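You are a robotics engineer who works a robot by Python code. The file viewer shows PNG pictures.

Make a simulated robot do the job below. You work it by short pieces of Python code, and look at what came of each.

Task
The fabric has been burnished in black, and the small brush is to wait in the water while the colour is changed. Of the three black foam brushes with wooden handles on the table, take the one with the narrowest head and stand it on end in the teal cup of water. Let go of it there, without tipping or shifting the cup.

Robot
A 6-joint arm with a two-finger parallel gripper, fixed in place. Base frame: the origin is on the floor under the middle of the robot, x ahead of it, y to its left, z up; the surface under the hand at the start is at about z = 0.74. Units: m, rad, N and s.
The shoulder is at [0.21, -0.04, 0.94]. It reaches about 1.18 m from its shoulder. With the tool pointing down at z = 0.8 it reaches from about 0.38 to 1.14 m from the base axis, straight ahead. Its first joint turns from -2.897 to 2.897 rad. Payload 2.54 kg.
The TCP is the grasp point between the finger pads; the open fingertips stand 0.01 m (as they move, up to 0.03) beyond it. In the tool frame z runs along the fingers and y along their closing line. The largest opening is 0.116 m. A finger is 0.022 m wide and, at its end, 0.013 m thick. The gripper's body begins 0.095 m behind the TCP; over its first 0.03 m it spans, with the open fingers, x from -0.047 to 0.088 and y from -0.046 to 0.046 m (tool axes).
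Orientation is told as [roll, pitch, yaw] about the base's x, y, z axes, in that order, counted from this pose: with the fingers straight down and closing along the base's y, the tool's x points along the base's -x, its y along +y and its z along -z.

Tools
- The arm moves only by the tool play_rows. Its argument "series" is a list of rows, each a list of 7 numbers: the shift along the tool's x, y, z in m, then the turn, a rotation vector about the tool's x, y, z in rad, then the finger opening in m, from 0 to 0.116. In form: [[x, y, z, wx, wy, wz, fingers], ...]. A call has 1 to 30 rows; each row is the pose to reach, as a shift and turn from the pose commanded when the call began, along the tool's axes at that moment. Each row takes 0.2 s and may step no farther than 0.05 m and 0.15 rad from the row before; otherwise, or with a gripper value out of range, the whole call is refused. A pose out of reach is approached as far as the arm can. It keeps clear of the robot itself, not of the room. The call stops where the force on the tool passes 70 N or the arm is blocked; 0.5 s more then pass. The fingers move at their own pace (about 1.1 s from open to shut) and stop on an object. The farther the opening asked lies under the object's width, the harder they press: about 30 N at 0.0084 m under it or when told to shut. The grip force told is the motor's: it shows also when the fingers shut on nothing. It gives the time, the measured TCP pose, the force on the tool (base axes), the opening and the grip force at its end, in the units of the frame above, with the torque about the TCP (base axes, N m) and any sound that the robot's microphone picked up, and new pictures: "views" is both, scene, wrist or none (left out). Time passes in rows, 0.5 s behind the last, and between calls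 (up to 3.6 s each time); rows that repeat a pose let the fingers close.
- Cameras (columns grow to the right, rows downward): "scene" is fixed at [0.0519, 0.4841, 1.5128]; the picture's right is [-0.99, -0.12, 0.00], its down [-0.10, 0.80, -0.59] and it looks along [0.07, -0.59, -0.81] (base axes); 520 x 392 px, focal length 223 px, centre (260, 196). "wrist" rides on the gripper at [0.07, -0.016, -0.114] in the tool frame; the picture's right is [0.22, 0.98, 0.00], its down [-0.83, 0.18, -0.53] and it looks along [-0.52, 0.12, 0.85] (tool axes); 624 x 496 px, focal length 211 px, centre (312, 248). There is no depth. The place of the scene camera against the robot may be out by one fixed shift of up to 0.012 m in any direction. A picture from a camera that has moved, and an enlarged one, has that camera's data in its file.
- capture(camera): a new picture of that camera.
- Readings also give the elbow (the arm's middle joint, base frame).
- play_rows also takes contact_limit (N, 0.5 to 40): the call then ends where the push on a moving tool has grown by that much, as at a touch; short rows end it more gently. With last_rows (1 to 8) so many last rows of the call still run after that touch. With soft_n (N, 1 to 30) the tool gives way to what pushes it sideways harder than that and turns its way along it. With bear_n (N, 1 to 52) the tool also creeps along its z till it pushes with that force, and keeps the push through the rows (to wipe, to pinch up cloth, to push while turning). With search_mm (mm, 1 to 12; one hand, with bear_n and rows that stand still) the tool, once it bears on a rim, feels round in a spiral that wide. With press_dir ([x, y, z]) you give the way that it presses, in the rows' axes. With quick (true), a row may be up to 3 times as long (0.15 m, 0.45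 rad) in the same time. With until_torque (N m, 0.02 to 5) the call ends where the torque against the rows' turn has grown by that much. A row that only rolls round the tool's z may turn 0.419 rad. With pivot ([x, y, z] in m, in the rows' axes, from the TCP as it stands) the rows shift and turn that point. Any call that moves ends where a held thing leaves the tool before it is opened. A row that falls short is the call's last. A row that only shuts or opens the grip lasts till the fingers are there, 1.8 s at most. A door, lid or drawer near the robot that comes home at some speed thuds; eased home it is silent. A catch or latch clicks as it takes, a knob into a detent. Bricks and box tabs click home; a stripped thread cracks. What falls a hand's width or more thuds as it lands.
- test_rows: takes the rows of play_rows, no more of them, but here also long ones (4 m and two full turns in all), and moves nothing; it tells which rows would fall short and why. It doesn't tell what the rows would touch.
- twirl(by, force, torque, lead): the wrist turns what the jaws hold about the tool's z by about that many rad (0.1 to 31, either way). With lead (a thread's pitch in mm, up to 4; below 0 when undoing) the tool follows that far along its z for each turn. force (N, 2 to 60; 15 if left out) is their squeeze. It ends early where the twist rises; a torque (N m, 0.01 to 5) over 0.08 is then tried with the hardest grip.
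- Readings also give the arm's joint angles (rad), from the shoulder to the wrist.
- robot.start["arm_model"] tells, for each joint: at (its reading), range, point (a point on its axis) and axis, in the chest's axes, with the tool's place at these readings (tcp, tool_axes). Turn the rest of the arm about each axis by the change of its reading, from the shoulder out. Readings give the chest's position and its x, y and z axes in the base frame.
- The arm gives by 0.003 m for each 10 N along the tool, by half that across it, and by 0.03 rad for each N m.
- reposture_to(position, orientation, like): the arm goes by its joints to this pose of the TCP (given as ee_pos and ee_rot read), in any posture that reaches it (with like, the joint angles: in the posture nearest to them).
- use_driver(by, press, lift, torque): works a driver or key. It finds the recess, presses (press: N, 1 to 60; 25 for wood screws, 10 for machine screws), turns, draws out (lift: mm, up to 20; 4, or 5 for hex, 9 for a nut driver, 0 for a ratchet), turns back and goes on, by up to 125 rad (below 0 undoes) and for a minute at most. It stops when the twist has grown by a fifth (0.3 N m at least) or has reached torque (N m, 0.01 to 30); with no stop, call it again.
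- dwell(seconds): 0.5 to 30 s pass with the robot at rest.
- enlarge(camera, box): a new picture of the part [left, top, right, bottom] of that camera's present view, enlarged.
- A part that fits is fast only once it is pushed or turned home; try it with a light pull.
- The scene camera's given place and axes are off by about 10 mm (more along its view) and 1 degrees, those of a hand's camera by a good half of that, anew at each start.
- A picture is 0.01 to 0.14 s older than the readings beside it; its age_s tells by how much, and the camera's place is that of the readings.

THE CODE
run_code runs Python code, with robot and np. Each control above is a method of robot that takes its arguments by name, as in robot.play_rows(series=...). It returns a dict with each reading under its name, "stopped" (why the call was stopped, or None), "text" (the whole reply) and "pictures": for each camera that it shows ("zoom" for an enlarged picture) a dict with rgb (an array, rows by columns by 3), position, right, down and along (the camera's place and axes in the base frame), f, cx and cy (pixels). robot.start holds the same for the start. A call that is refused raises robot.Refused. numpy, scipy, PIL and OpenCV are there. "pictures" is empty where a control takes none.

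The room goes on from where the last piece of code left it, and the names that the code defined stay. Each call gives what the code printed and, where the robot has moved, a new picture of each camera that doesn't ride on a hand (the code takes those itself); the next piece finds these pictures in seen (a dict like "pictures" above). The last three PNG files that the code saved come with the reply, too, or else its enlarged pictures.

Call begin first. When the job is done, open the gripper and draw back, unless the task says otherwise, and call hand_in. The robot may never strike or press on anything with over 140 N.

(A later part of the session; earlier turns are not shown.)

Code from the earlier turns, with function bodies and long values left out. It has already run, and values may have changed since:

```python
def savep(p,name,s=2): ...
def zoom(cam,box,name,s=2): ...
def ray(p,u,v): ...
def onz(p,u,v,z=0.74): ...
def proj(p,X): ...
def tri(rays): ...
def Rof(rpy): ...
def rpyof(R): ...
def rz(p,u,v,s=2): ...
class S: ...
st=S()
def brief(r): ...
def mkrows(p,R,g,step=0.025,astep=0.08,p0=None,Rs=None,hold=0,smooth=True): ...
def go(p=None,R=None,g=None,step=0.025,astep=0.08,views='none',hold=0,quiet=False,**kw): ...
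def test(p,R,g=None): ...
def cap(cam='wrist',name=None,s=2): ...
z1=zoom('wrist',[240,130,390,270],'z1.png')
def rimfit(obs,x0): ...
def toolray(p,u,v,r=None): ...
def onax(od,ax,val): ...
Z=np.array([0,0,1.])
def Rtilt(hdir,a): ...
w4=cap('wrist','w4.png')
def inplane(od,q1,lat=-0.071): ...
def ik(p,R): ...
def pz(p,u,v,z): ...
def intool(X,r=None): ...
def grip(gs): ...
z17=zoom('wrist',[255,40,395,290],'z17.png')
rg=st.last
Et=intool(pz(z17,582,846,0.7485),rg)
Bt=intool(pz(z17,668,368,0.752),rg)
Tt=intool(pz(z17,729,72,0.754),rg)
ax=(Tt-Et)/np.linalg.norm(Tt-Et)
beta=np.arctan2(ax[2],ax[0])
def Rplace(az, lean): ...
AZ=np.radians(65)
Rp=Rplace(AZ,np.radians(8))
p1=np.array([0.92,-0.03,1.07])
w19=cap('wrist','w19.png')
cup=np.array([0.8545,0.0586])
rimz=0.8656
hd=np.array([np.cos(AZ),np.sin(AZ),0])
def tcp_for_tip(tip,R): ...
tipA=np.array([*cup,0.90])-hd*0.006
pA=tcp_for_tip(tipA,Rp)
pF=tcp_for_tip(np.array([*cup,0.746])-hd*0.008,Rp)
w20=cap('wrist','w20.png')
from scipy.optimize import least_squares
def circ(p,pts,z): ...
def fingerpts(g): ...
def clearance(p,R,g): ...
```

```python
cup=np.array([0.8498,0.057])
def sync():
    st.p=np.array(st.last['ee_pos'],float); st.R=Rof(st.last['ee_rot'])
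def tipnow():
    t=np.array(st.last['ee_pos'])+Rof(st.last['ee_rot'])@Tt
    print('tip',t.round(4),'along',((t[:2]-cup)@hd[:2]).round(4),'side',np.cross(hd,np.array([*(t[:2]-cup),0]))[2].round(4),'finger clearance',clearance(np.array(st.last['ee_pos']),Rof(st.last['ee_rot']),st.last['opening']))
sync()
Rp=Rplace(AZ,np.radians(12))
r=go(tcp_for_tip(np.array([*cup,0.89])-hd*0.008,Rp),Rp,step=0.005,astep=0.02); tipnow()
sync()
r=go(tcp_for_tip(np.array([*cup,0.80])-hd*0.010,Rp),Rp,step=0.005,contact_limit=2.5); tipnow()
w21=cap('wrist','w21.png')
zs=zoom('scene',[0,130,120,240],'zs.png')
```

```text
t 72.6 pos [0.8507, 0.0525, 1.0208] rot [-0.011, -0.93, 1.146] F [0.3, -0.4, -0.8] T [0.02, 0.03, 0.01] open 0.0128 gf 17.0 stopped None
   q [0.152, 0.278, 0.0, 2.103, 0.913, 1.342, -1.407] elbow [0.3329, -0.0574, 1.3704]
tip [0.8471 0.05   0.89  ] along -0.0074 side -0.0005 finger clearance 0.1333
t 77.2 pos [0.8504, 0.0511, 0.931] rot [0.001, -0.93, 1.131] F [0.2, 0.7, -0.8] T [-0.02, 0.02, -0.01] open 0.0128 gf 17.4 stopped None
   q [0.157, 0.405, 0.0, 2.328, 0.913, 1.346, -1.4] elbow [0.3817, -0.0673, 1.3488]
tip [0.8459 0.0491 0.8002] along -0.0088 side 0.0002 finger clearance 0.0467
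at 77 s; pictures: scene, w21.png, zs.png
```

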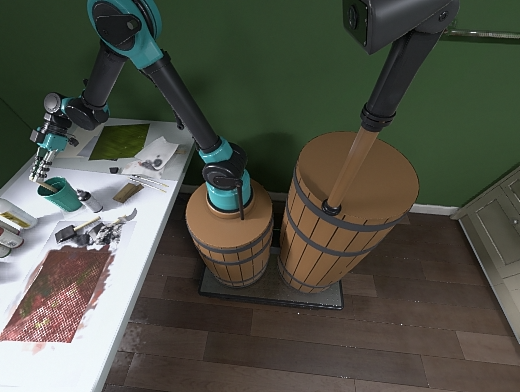

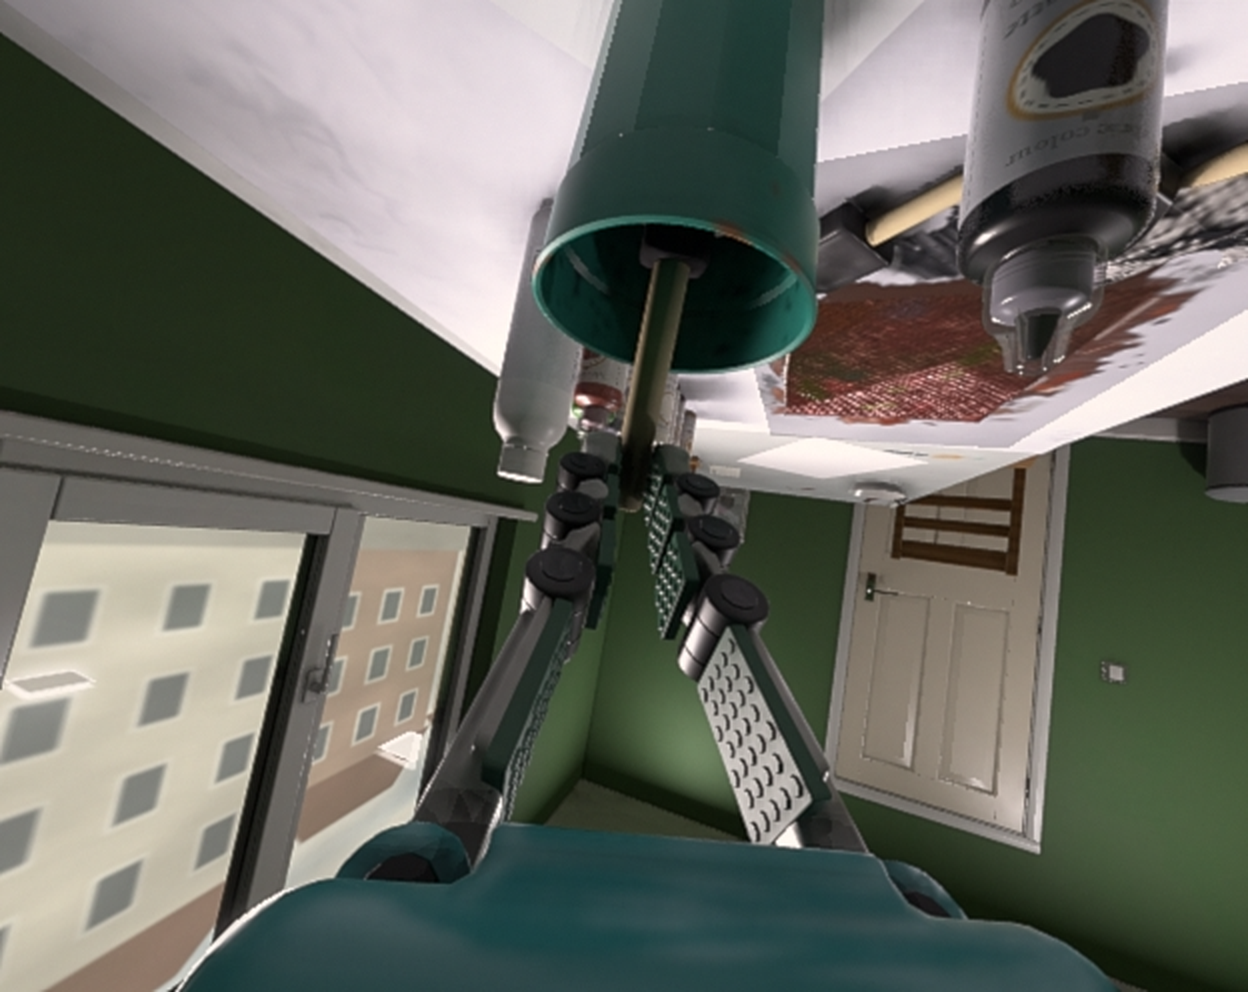

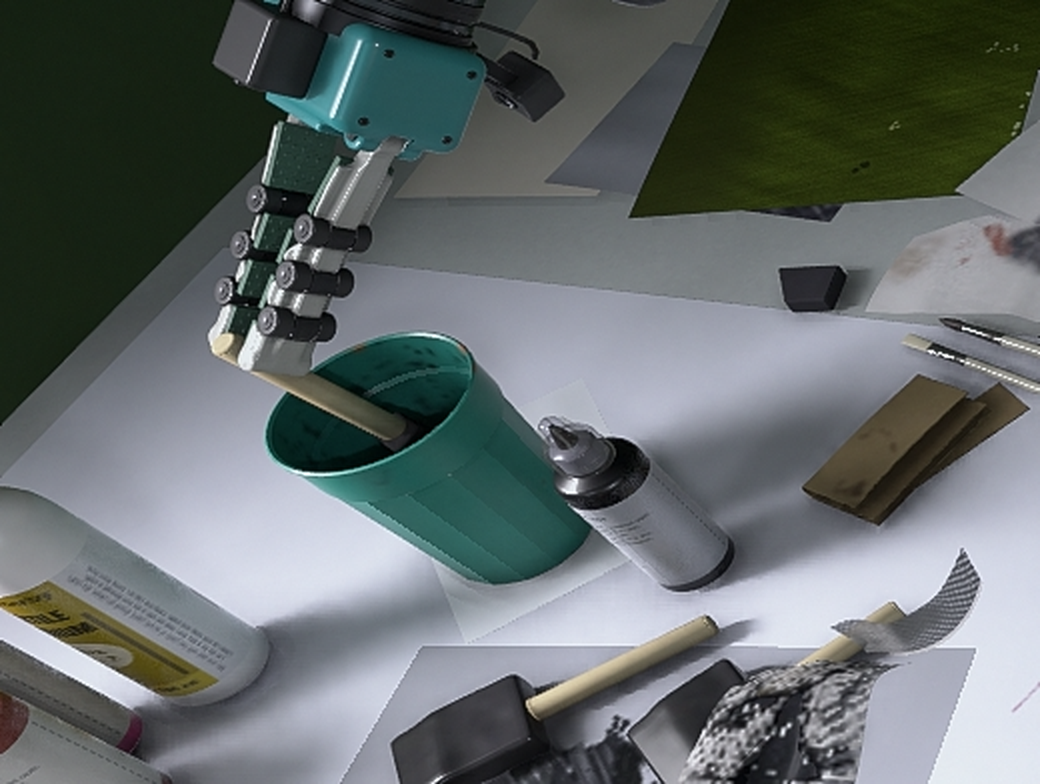

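```python
pts=[(531,280),(560,234),(640,216),(720,222),(790,257),(817,312),(790,354),(720,373),(600,353),(550,320)]
print(circ(w21,pts,rimz),circ(w21,pts,rimz+0.003))
print(rimfit([(w21,pts),(w20,[(592,5),(600,65),(630,112),(660,135),(740,150),(790,132),(840,88),(874,10)]),(w19,[(790,125),(810,167),(860,185),(930,168),(1000,118),(1032,50),(815,62),(880,8)])],[0.85,0.06,0.87,0.045]))
r=go(st.p+np.array([0,0,-0.038]),step=0.003,contact_limit=2.5); tipnow()
w22=cap('wrist'); z22=zoom('wrist',[230,150,420,310],'z22.png')
zs=zoom('scene',[15,150,105,225],'zs.png')
```

```text
(array([0.85  , 0.0593, 0.0481]), array([ 0.0003,  0.0001, -0.0009,  0.0003,  0.0003, -0.0003,  0.0006,
       -0.0005, -0.0002,  0.0003])) (array([0.8484, 0.054 , 0.0462]), array([ 0.0003,  0.0001, -0.0009,  0.0003,  0.0003, -0.0003,  0.0006,
       -0.0005, -0.0002,  0.0003]))
(array([0.8495412 , 0.05583254, 0.86719528, 0.04693039]), array([-0.0002, -0.0005, -0.0013,  0.0001,  0.0004,  0.0002,  0.0014,
        0.0004,  0.0001,  0.0002, -0.0008,  0.0004,  0.    , -0.0003,
        0.0002,  0.0006,  0.0011,  0.0006,  0.0007, -0.0007, -0.0005,
       -0.0021, -0.0013, -0.0007,  0.001 ,  0.0009]))
t 80.5 pos [0.8502, 0.0494, 0.8912] rot [0.001, -0.93, 1.131] F [1.0, 0.2, 0.3] T [0.02, -0.04, -0.01] open 0.0128 gf 17.9 stopped None
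   q [0.157, 0.471, 0.0, 2.421, 0.913, 1.344, -1.4] elbow [0.4107, -0.073, 1.3378]
tip [0.8457 0.0474 0.7604] along -0.0105 side -0.0004 finger clearance 0.0197
at 80 s; pictures: scene, z22.png, zs.png
```

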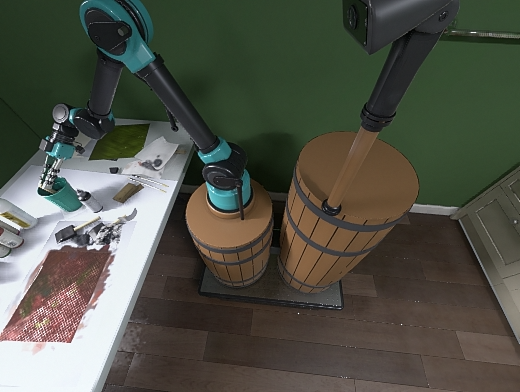

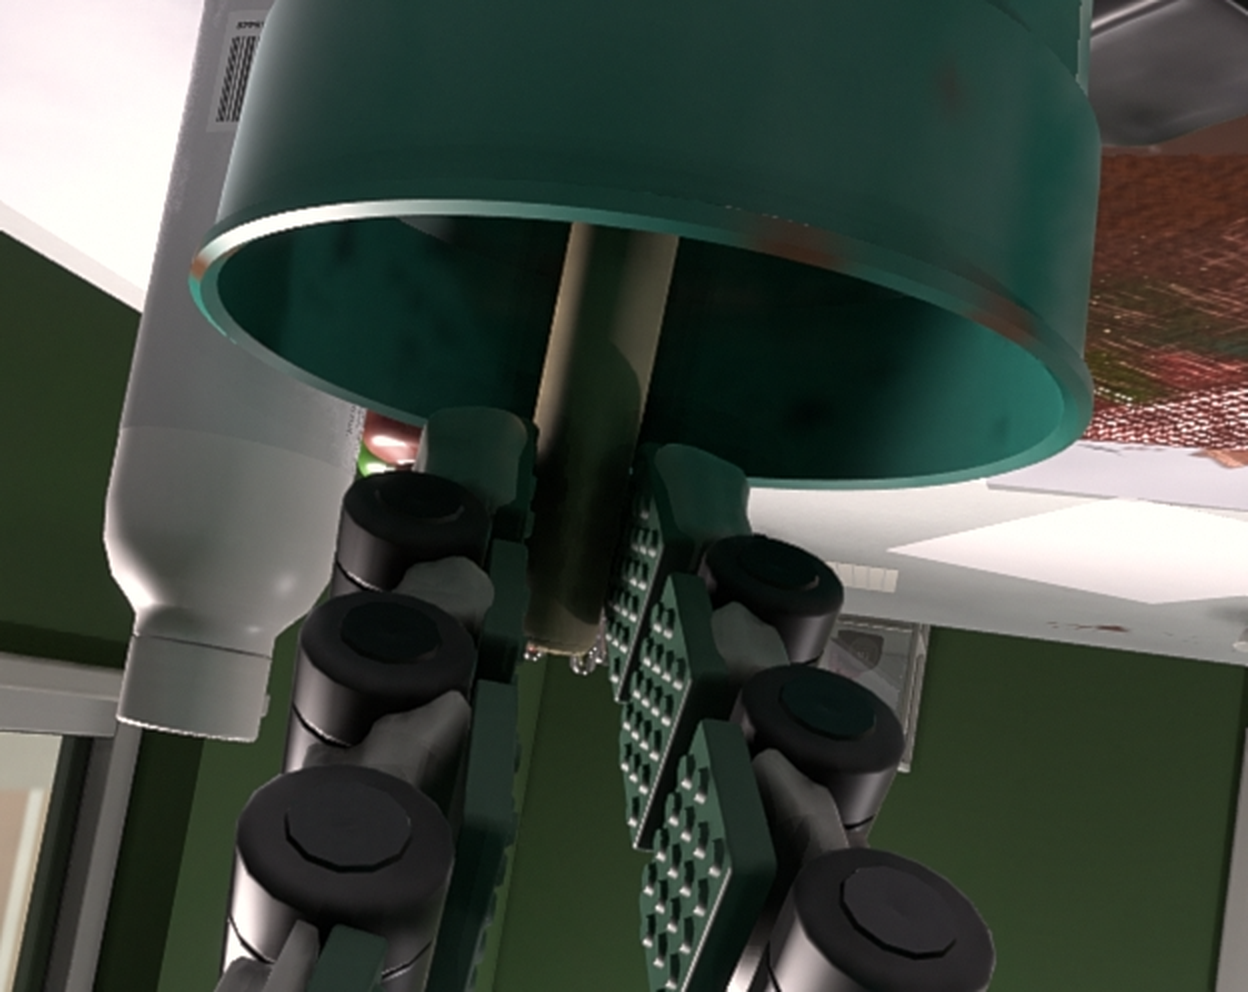

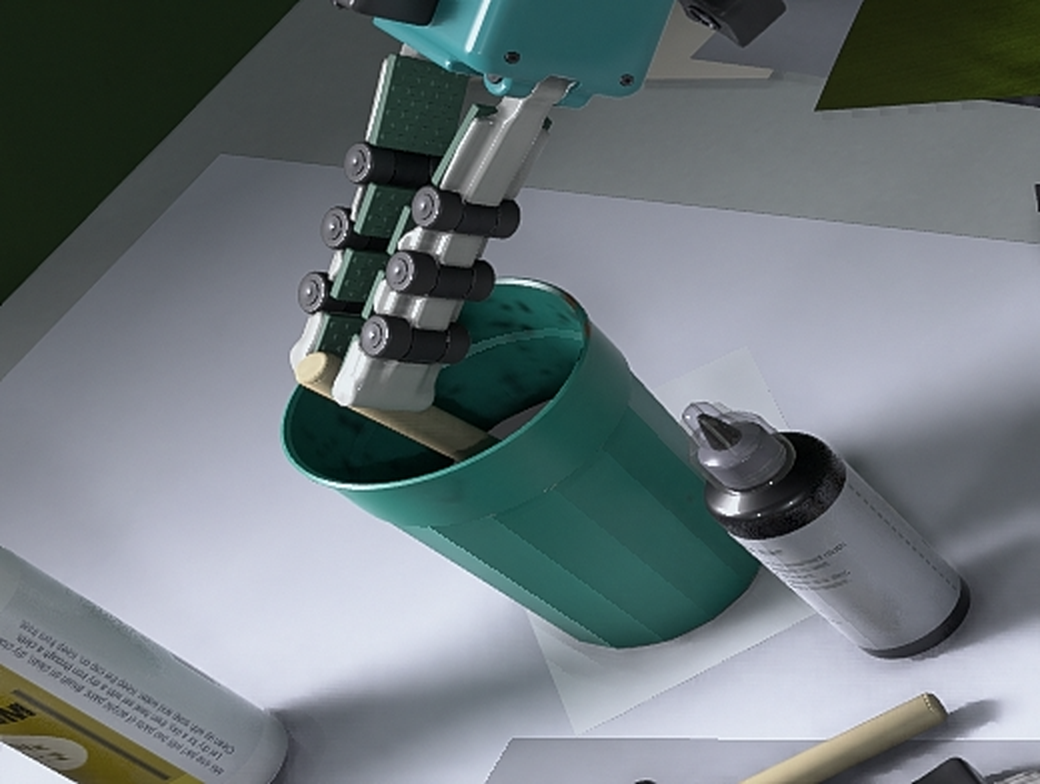

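```python
r=go(st.p+np.array([0,0,-0.015]),step=0.0008,contact_limit=1.5); tipnow()
w23=cap('wrist'); z23=zoom('wrist',[230,150,420,310],'z23.png')
zs=zoom('scene',[15,150,105,225],'zs.png')
```

```text
time: 84.4
ee_pos: [0.8501, 0.0499, 0.8823]
ee_rot: [-0.001, -0.934, 1.133]
ft_force: [0.4, 0.2, 2.2]
wrist_torque: [0.09, -0.02, -0.01]
opening: 0.0128
gripper_force: 17.5
joint angles: [0.157, 0.49, 0.0, 2.447, 0.915, 1.344, -1.401]
elbow: [0.4174, -0.0737, 1.3322]
joints allow a turn about the tool's z of: [4.363, -1.571]
chest position: [0.2112, -0.0003, 0.9389]
chest axes: [[1.0, 0.0, -0.0008], [0.0, 1.0, 0.0004], [0.0008, -0.0004, 1.0]]
stopped in row 17: the force on the tool changed by as much as was asked; the commanded pose now lies on the row's line, as far along as the tool got
t 84.4 pos [0.8501, 0.0499, 0.8823] rot [-0.001, -0.934, 1.133] F [0.4, 0.2, 2.2] T [0.09, -0.02, -0.01] open 0.0128 gf 17.5 stopped stopped in row 17: the force on the tool changed by as much as was asked; the commanded pose now lies on the row's line, as far along as the tool got
   q [0.157, 0.49, 0.0, 2.447, 0.915, 1.344, -1.401] elbow [0.4174, -0.0737, 1.3322]
tip [0.846  0.0483 0.7515] along -0.0095 side -0.0002 finger clearance 0.0158
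at 84 s; pictures: scene, z23.png, zs.png
```

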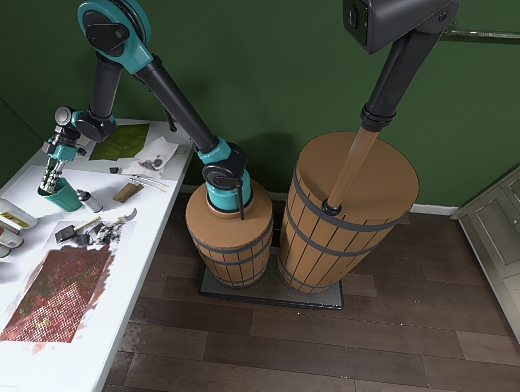

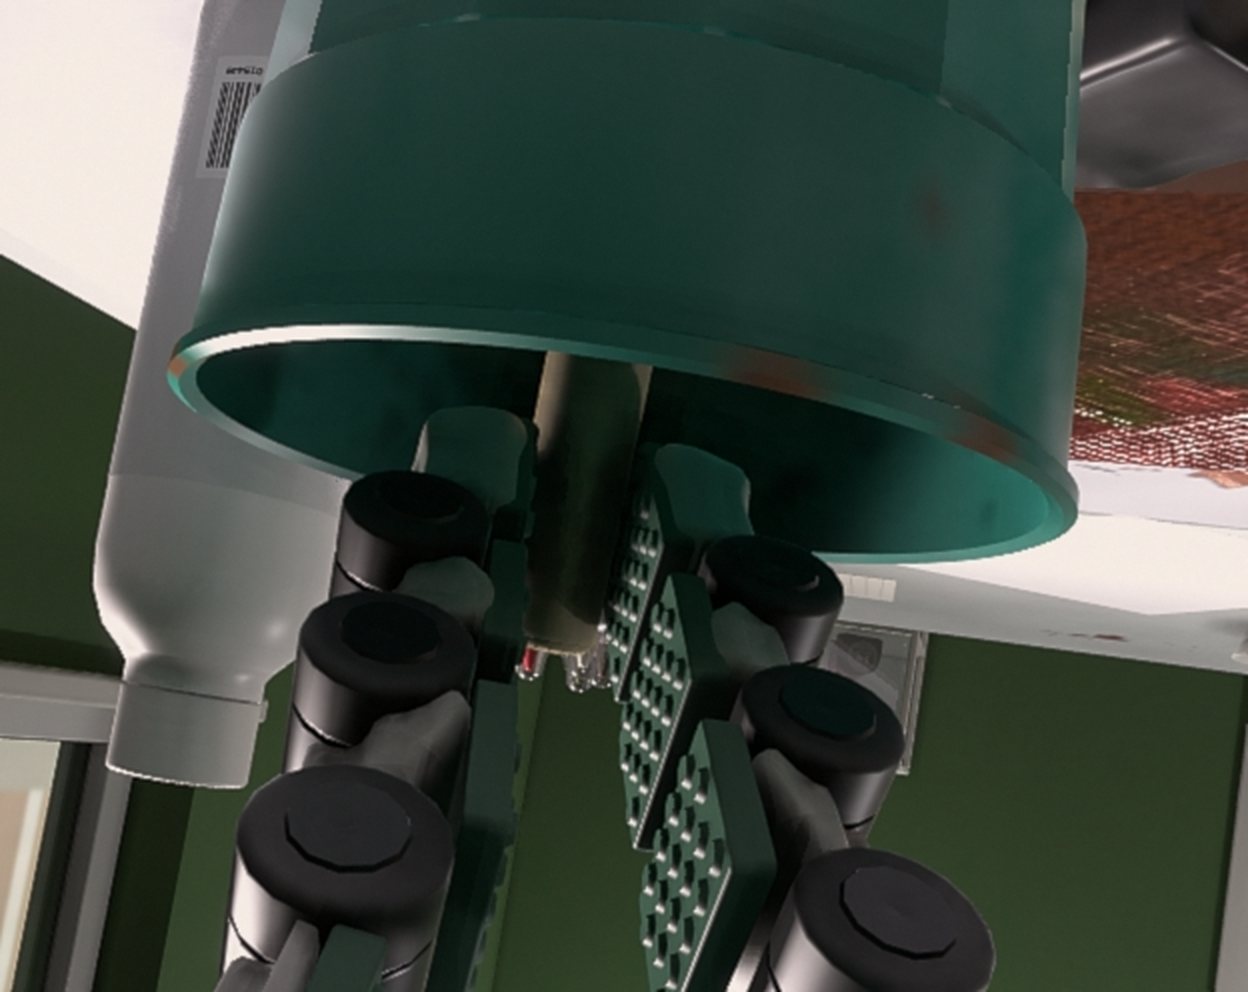

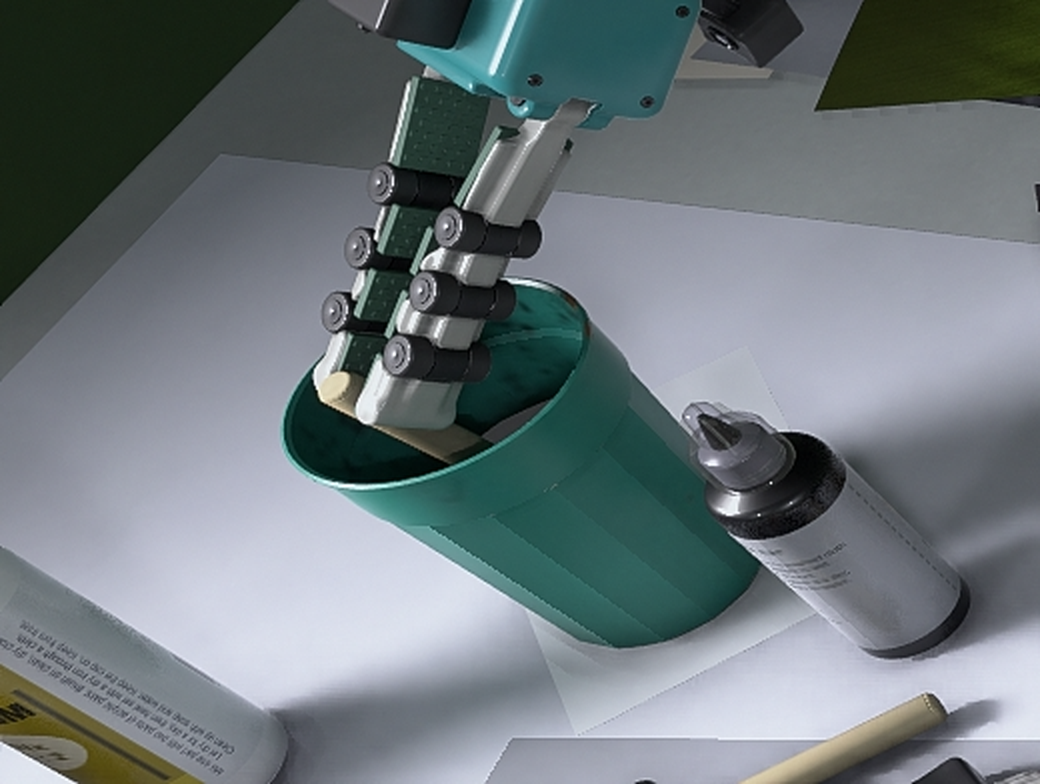

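```python
r=go(st.p+np.array([0,0,0.0006]))
r=grip([0.011,0.015,0.019,0.023,0.023,0.023,0.023])
print(r['text'])
w24=cap('wrist'); z24=zoom('wrist',[230,150,420,310],'z24.png')
zs=zoom('scene',[15,150,105,225],'zs.png')
```

```text
t 84.7 pos [0.8501, 0.0505, 0.8831] rot [0.003, -0.932, 1.13] F [0.0, 0.3, -0.6] T [0.01, 0.01, -0.03] open 0.0128 gf 17.9 stopped None
   q [0.159, 0.489, 0.0, 2.445, 0.915, 1.346, -1.401] elbow [0.4173, -0.0728, 1.3313]
t 86.7 pos [0.8505, 0.051, 0.8828] rot [0.008, -0.933, 1.127] F [-0.6, -0.4, -0.4] T [0.01, 0.02, -0.05] open 0.0227 gf 0.1 stopped None
   q [0.157, 0.49, 0.0, 2.445, 0.915, 1.347, -1.398] elbow [0.4174, -0.0744, 1.3318]
time: 86.7
ee_pos: [0.8505, 0.051, 0.8828]
ee_rot: [0.008, -0.933, 1.127]
ft_force: [-0.6, -0.4, -0.4]
mean force: [0.03, -0.11, 0.15]
wrist_torque: [0.01, 0.02, -0.05]
opening: 0.0227
gripper_force: 0.1
joint angles: [0.157, 0.49, 0.0, 2.445, 0.915, 1.347, -1.398]
elbow: [0.4174, -0.0744, 1.3318]
joints allow a turn about the tool's z of: [4.363, -1.571]
chest position: [0.2113, -0.0004, 0.9389]
chest axes: [[1.0, 0.0, -0.0009], [0.0, 1.0, 0.0004], [0.0009, -0.0004, 1.0]]
at 87 s; pictures: scene, z24.png, zs.png
```

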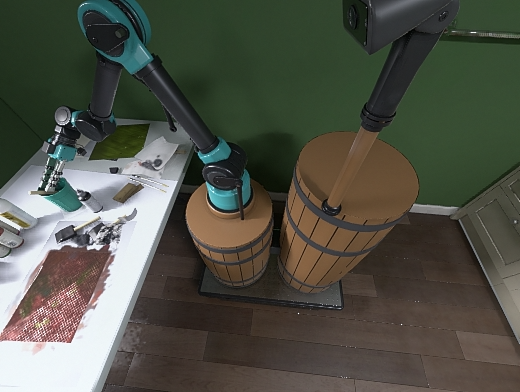

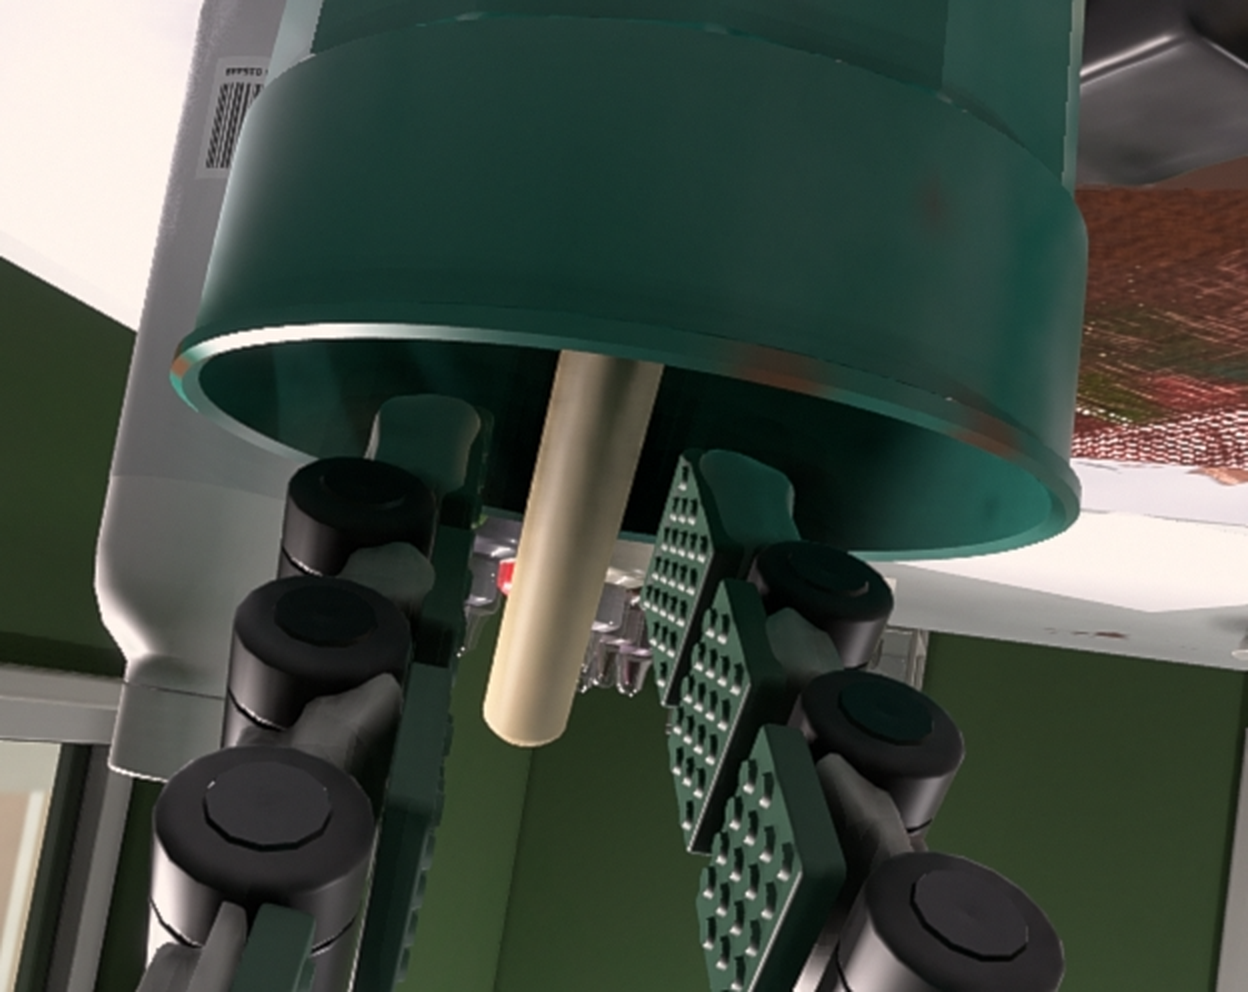

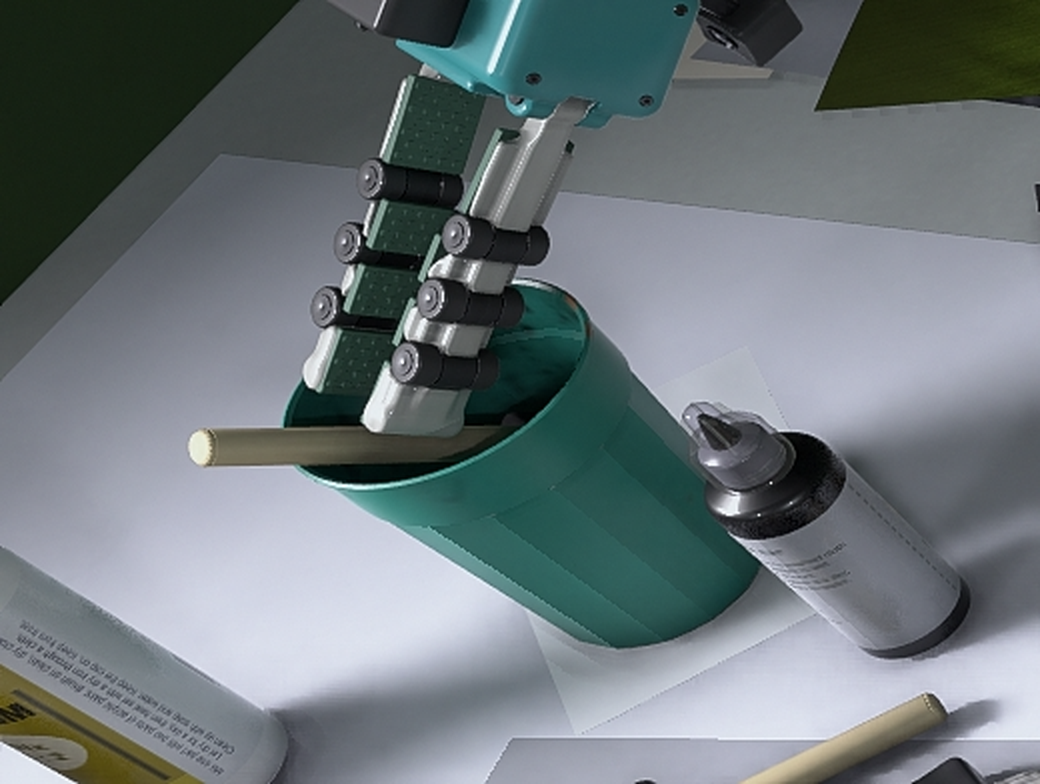

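```python
r=go(st.p+np.array([0,0,0.04])-hd*0.02,step=0.004,contact_limit=3)
w25=cap('wrist'); z25=zoom('wrist',[230,90,430,290],'z25.png')
r=go(st.p+np.array([0,0,0.07])-hd*0.06,step=0.01)
r=robot.dwell(seconds=3); st.last=r
w26=cap('wrist'); z26=zoom('wrist',[250,40,430,220],'z26.png')
zs2=zoom('scene',[15,150,105,225],'zs.png')
```

```text
t 90.0 pos [0.8424, 0.0329, 0.9226] rot [0.005, -0.933, 1.126] F [0.2, -0.5, 0.4] T [0.0, 0.0, 0.0] open 0.0227 gf 0.0 stopped None
   q [0.192, 0.412, 0.0, 2.354, 0.92, 1.375, -1.421] elbow [0.3835, -0.0741, 1.348]
t 92.9 pos [0.8147, -0.023, 0.993] rot [0.008, -0.934, 1.126] F [0.3, -0.4, 0.2] T [0.03, -0.04, -0.01] open 0.0227 gf 0.0 stopped None
   q [0.298, 0.281, 0.0, 2.187, 0.93, 1.461, -1.485] elbow [0.3286, -0.0764, 1.3694]
at 96 s; pictures: scene, z25.png, z26.png, zs.png
```

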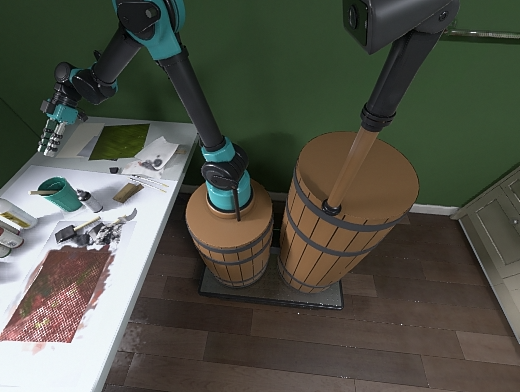

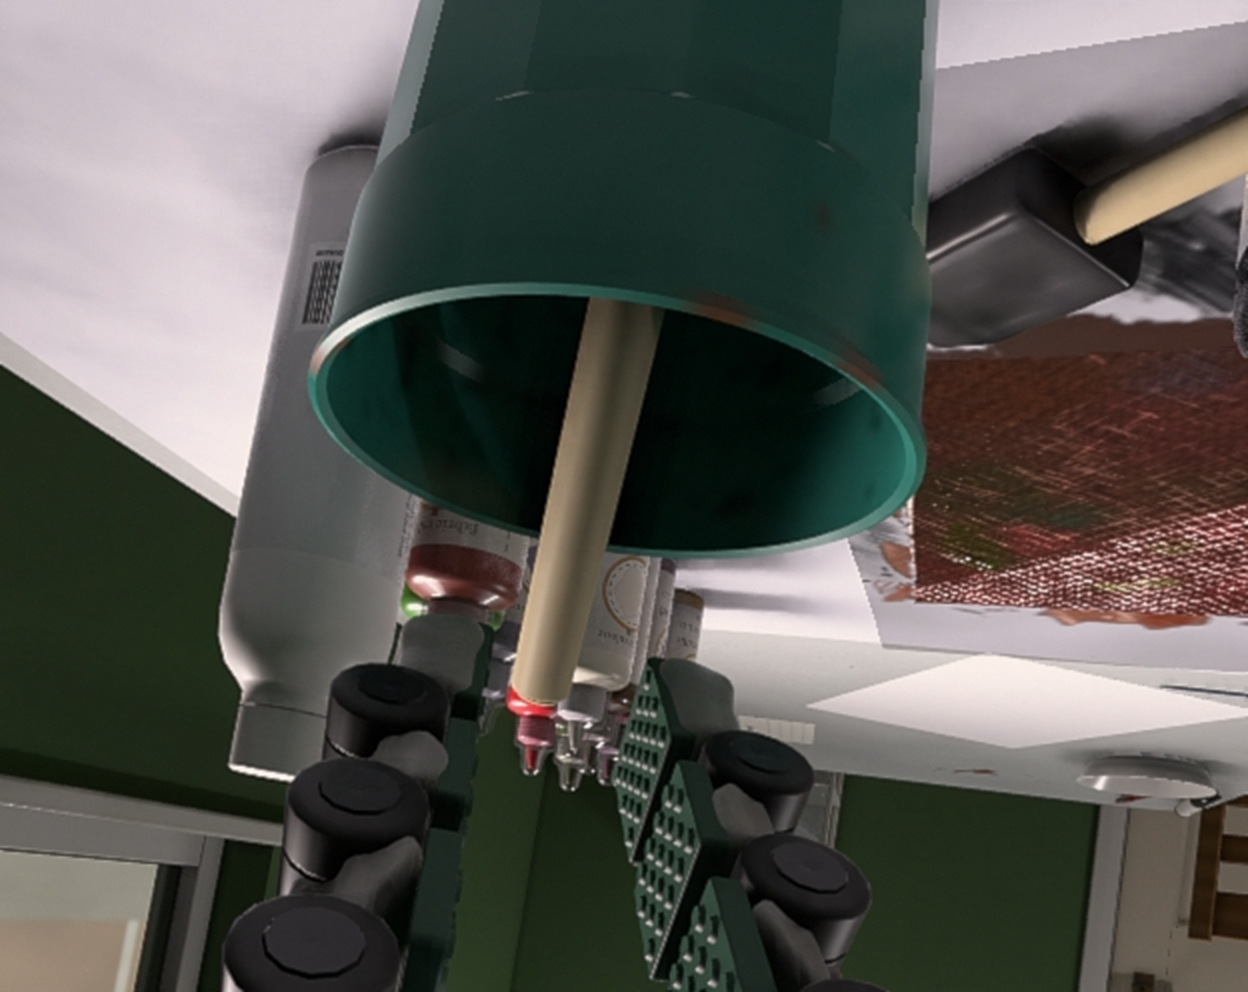

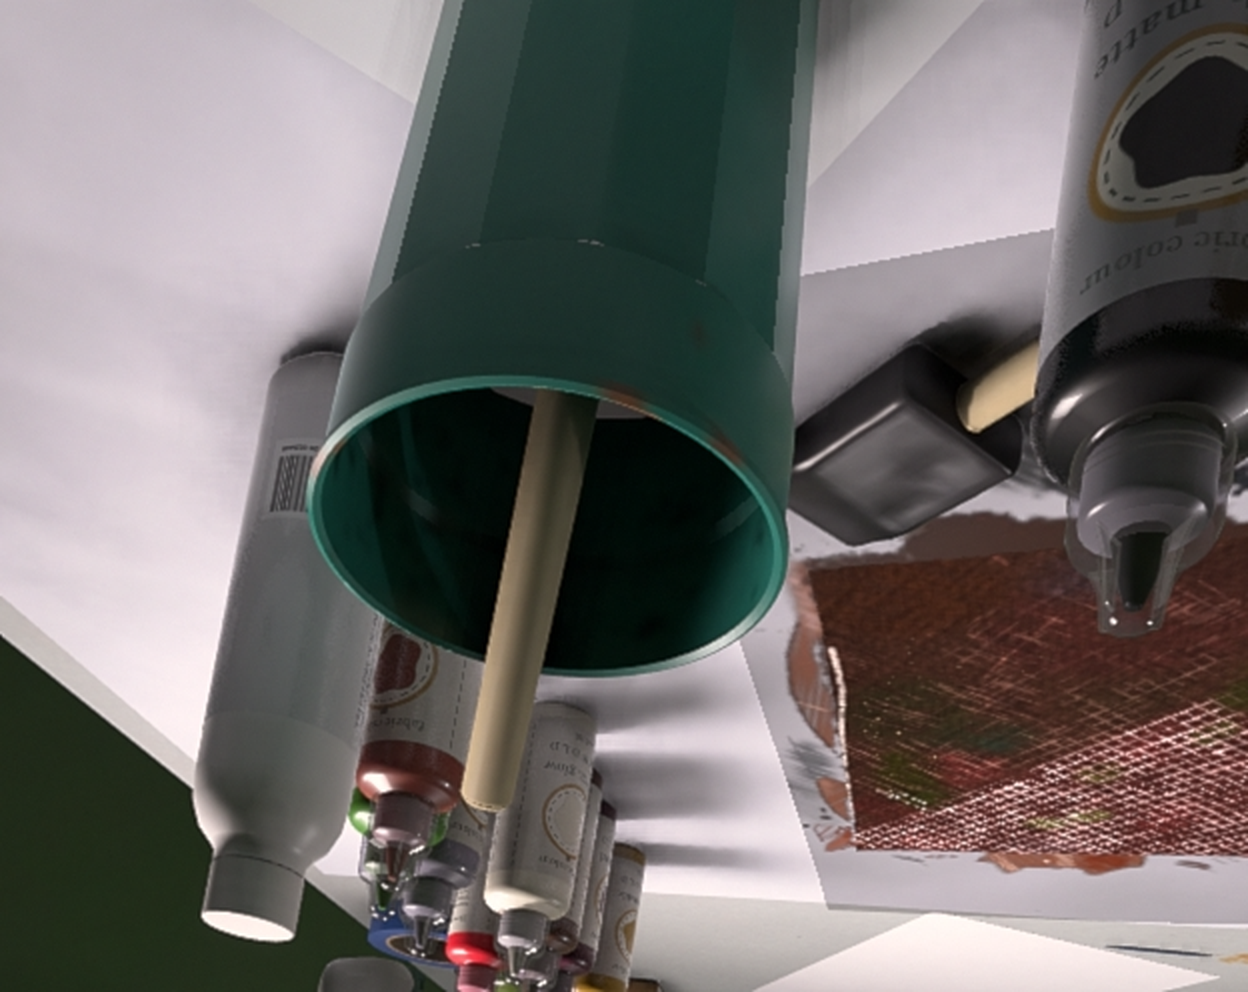

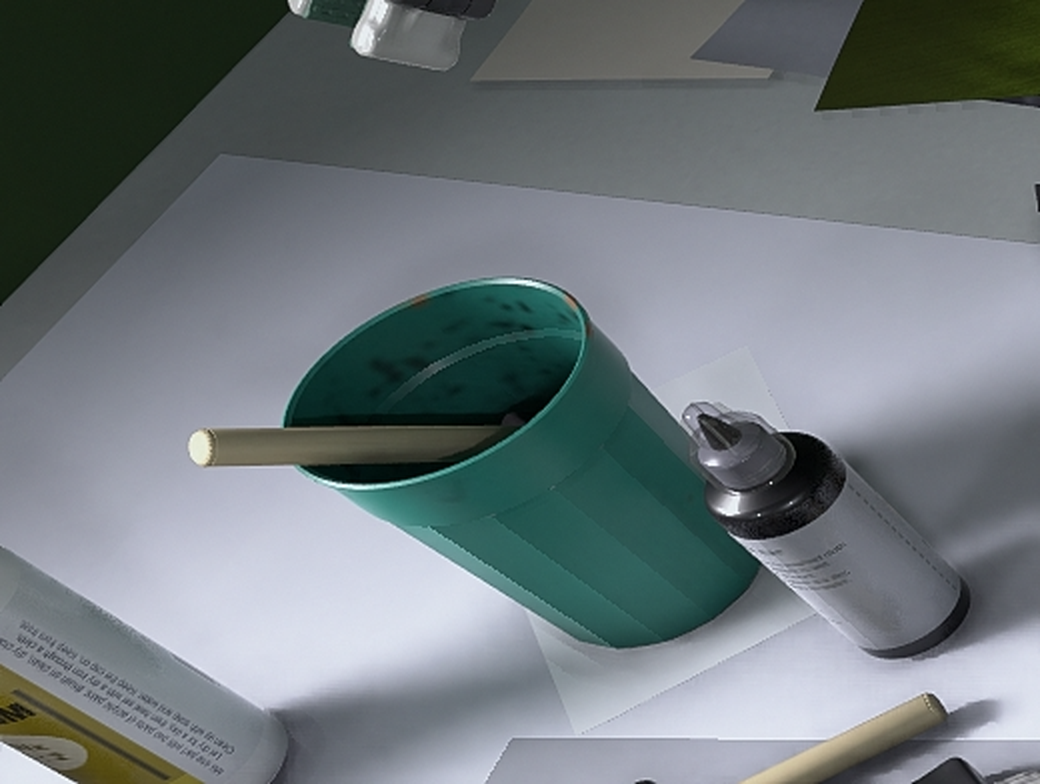

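```python
sync()
r=go([0.83,-0.03,1.08],step=0.015)
r=go([0.85,0.03,1.08],Rof([0,0,0]),step=0.015,astep=0.08)
w27=cap('wrist','w27.png'); z27=zoom('wrist',[275,125,385,235],'z27.png')
print(tri([rz(z24,527,715),rz(z25,541,690),rz(z26,486,798)]))
```

```text
t 97.9 pos [0.8317, -0.0292, 1.0807] rot [0.008, -0.934, 1.126] F [-0.2, 0.0, 1.2] T [-0.02, 0.03, 0.0] open 0.0227 gf 0.1 stopped None
   q [0.304, 0.22, 0.0, 1.953, 0.929, 1.464, -1.487] elbow [0.3013, -0.07, 1.3745]
t 102.2 pos [0.852, 0.0298, 1.079] rot [0.004, -0.005, -0.004] F [-0.5, -0.4, 0.3] T [0.0, -0.05, 0.0] open 0.0227 gf 0.0 stopped None
   q [-0.108, 0.342, 0.0, 1.656, 0.003, 1.566, 0.112] elbow [0.3563, -0.0258, 1.3566]
(array([0.87203171, 0.11264834, 0.89434516]), [np.float64(0.0006575033370415345), np.float64(0.0012419839808339305), np.float64(0.0006049816163514717)])
at 102 s; pictures: scene, w27.png, z27.png
```

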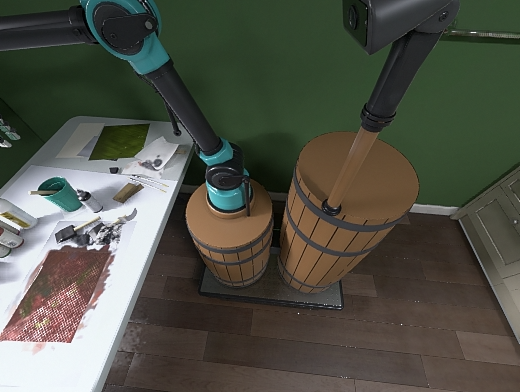

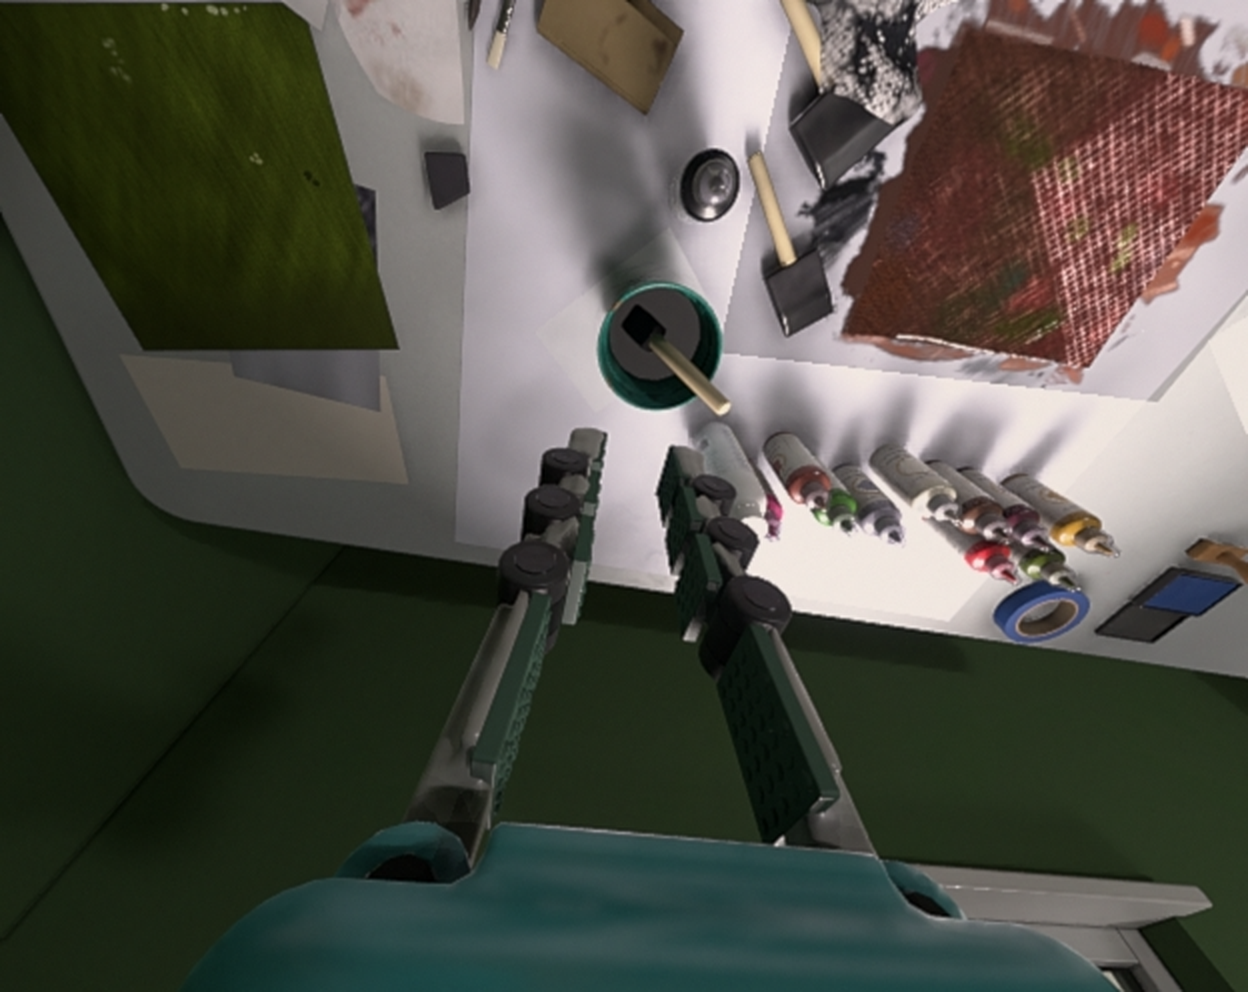

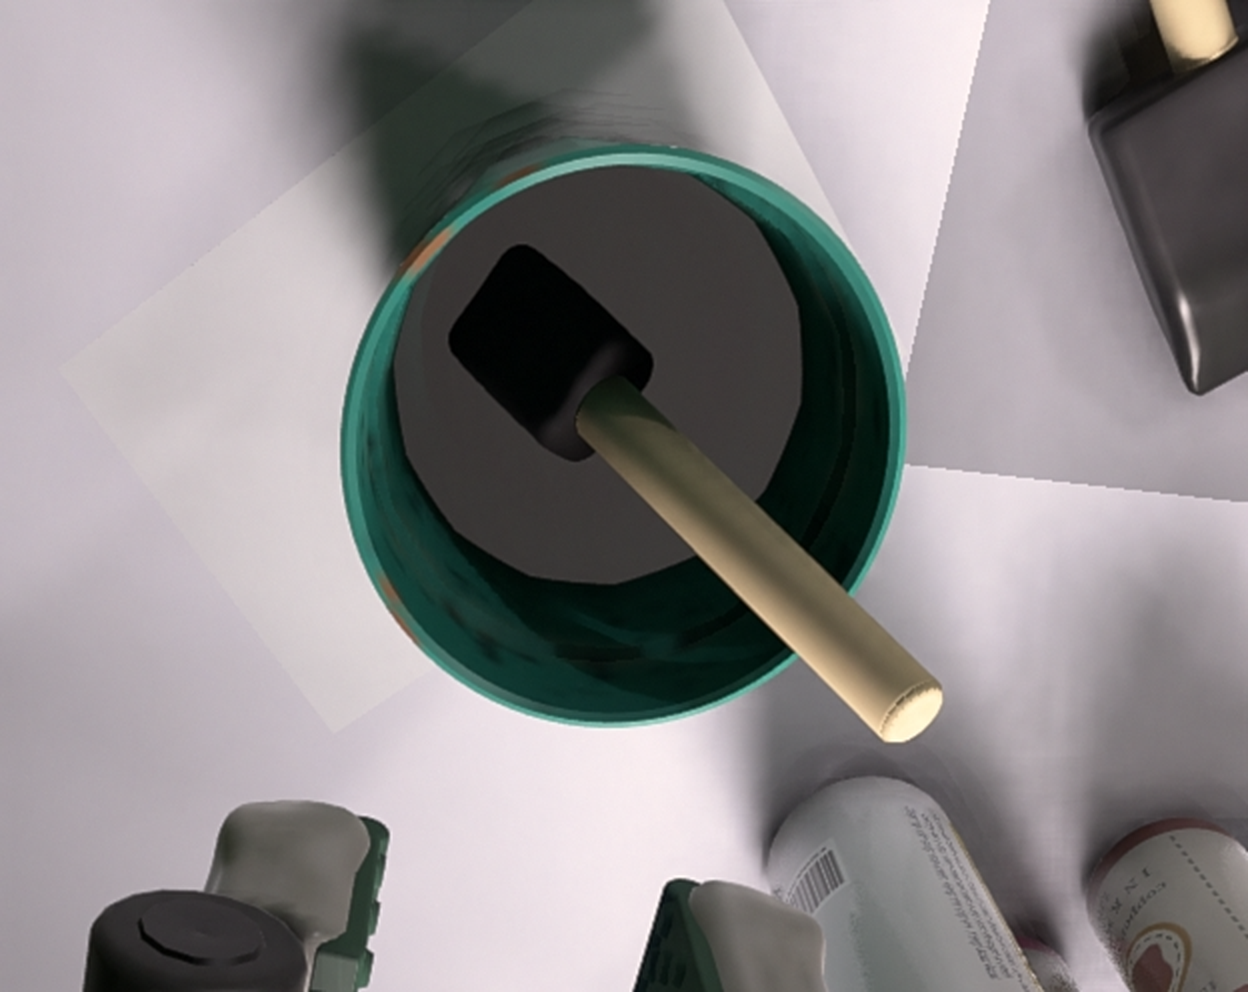

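```python
r=robot.dwell(seconds=25); st.last=r
z28=zoom('wrist',[275,125,385,235],'z28.png')
print('diff',np.abs(z28['rgb'].astype(int)-z27['rgb'].astype(int)).mean())
sync()
r=go([0.90,0.0,1.0],Rof([0,0,0]),step=0.015)
w29=cap('wrist'); c=proj(w29,[0.853,0.065,0.85]); print(c)
z29=zoom('wrist',[int(c[0]-75),max(0,int(c[1]-70)),int(c[0]+75),int(c[1]+70)],'z29.png')
```

```text
diff 3.078103460159912
t 129.3 pos [0.8992, 0.0003, 1.0] rot [-0.004, -0.002, 0.006] F [0.6, 0.6, 0.2] T [-0.02, -0.01, -0.01] open 0.0227 gf 0.1 stopped None
   q [-0.058, 0.476, 0.0, 1.798, -0.003, 1.567, 0.052] elbow [0.4144, -0.0273, 1.3388]
[376.47557087 155.87765767]
at 129 s; pictures: scene, z28.png, z29.png
```

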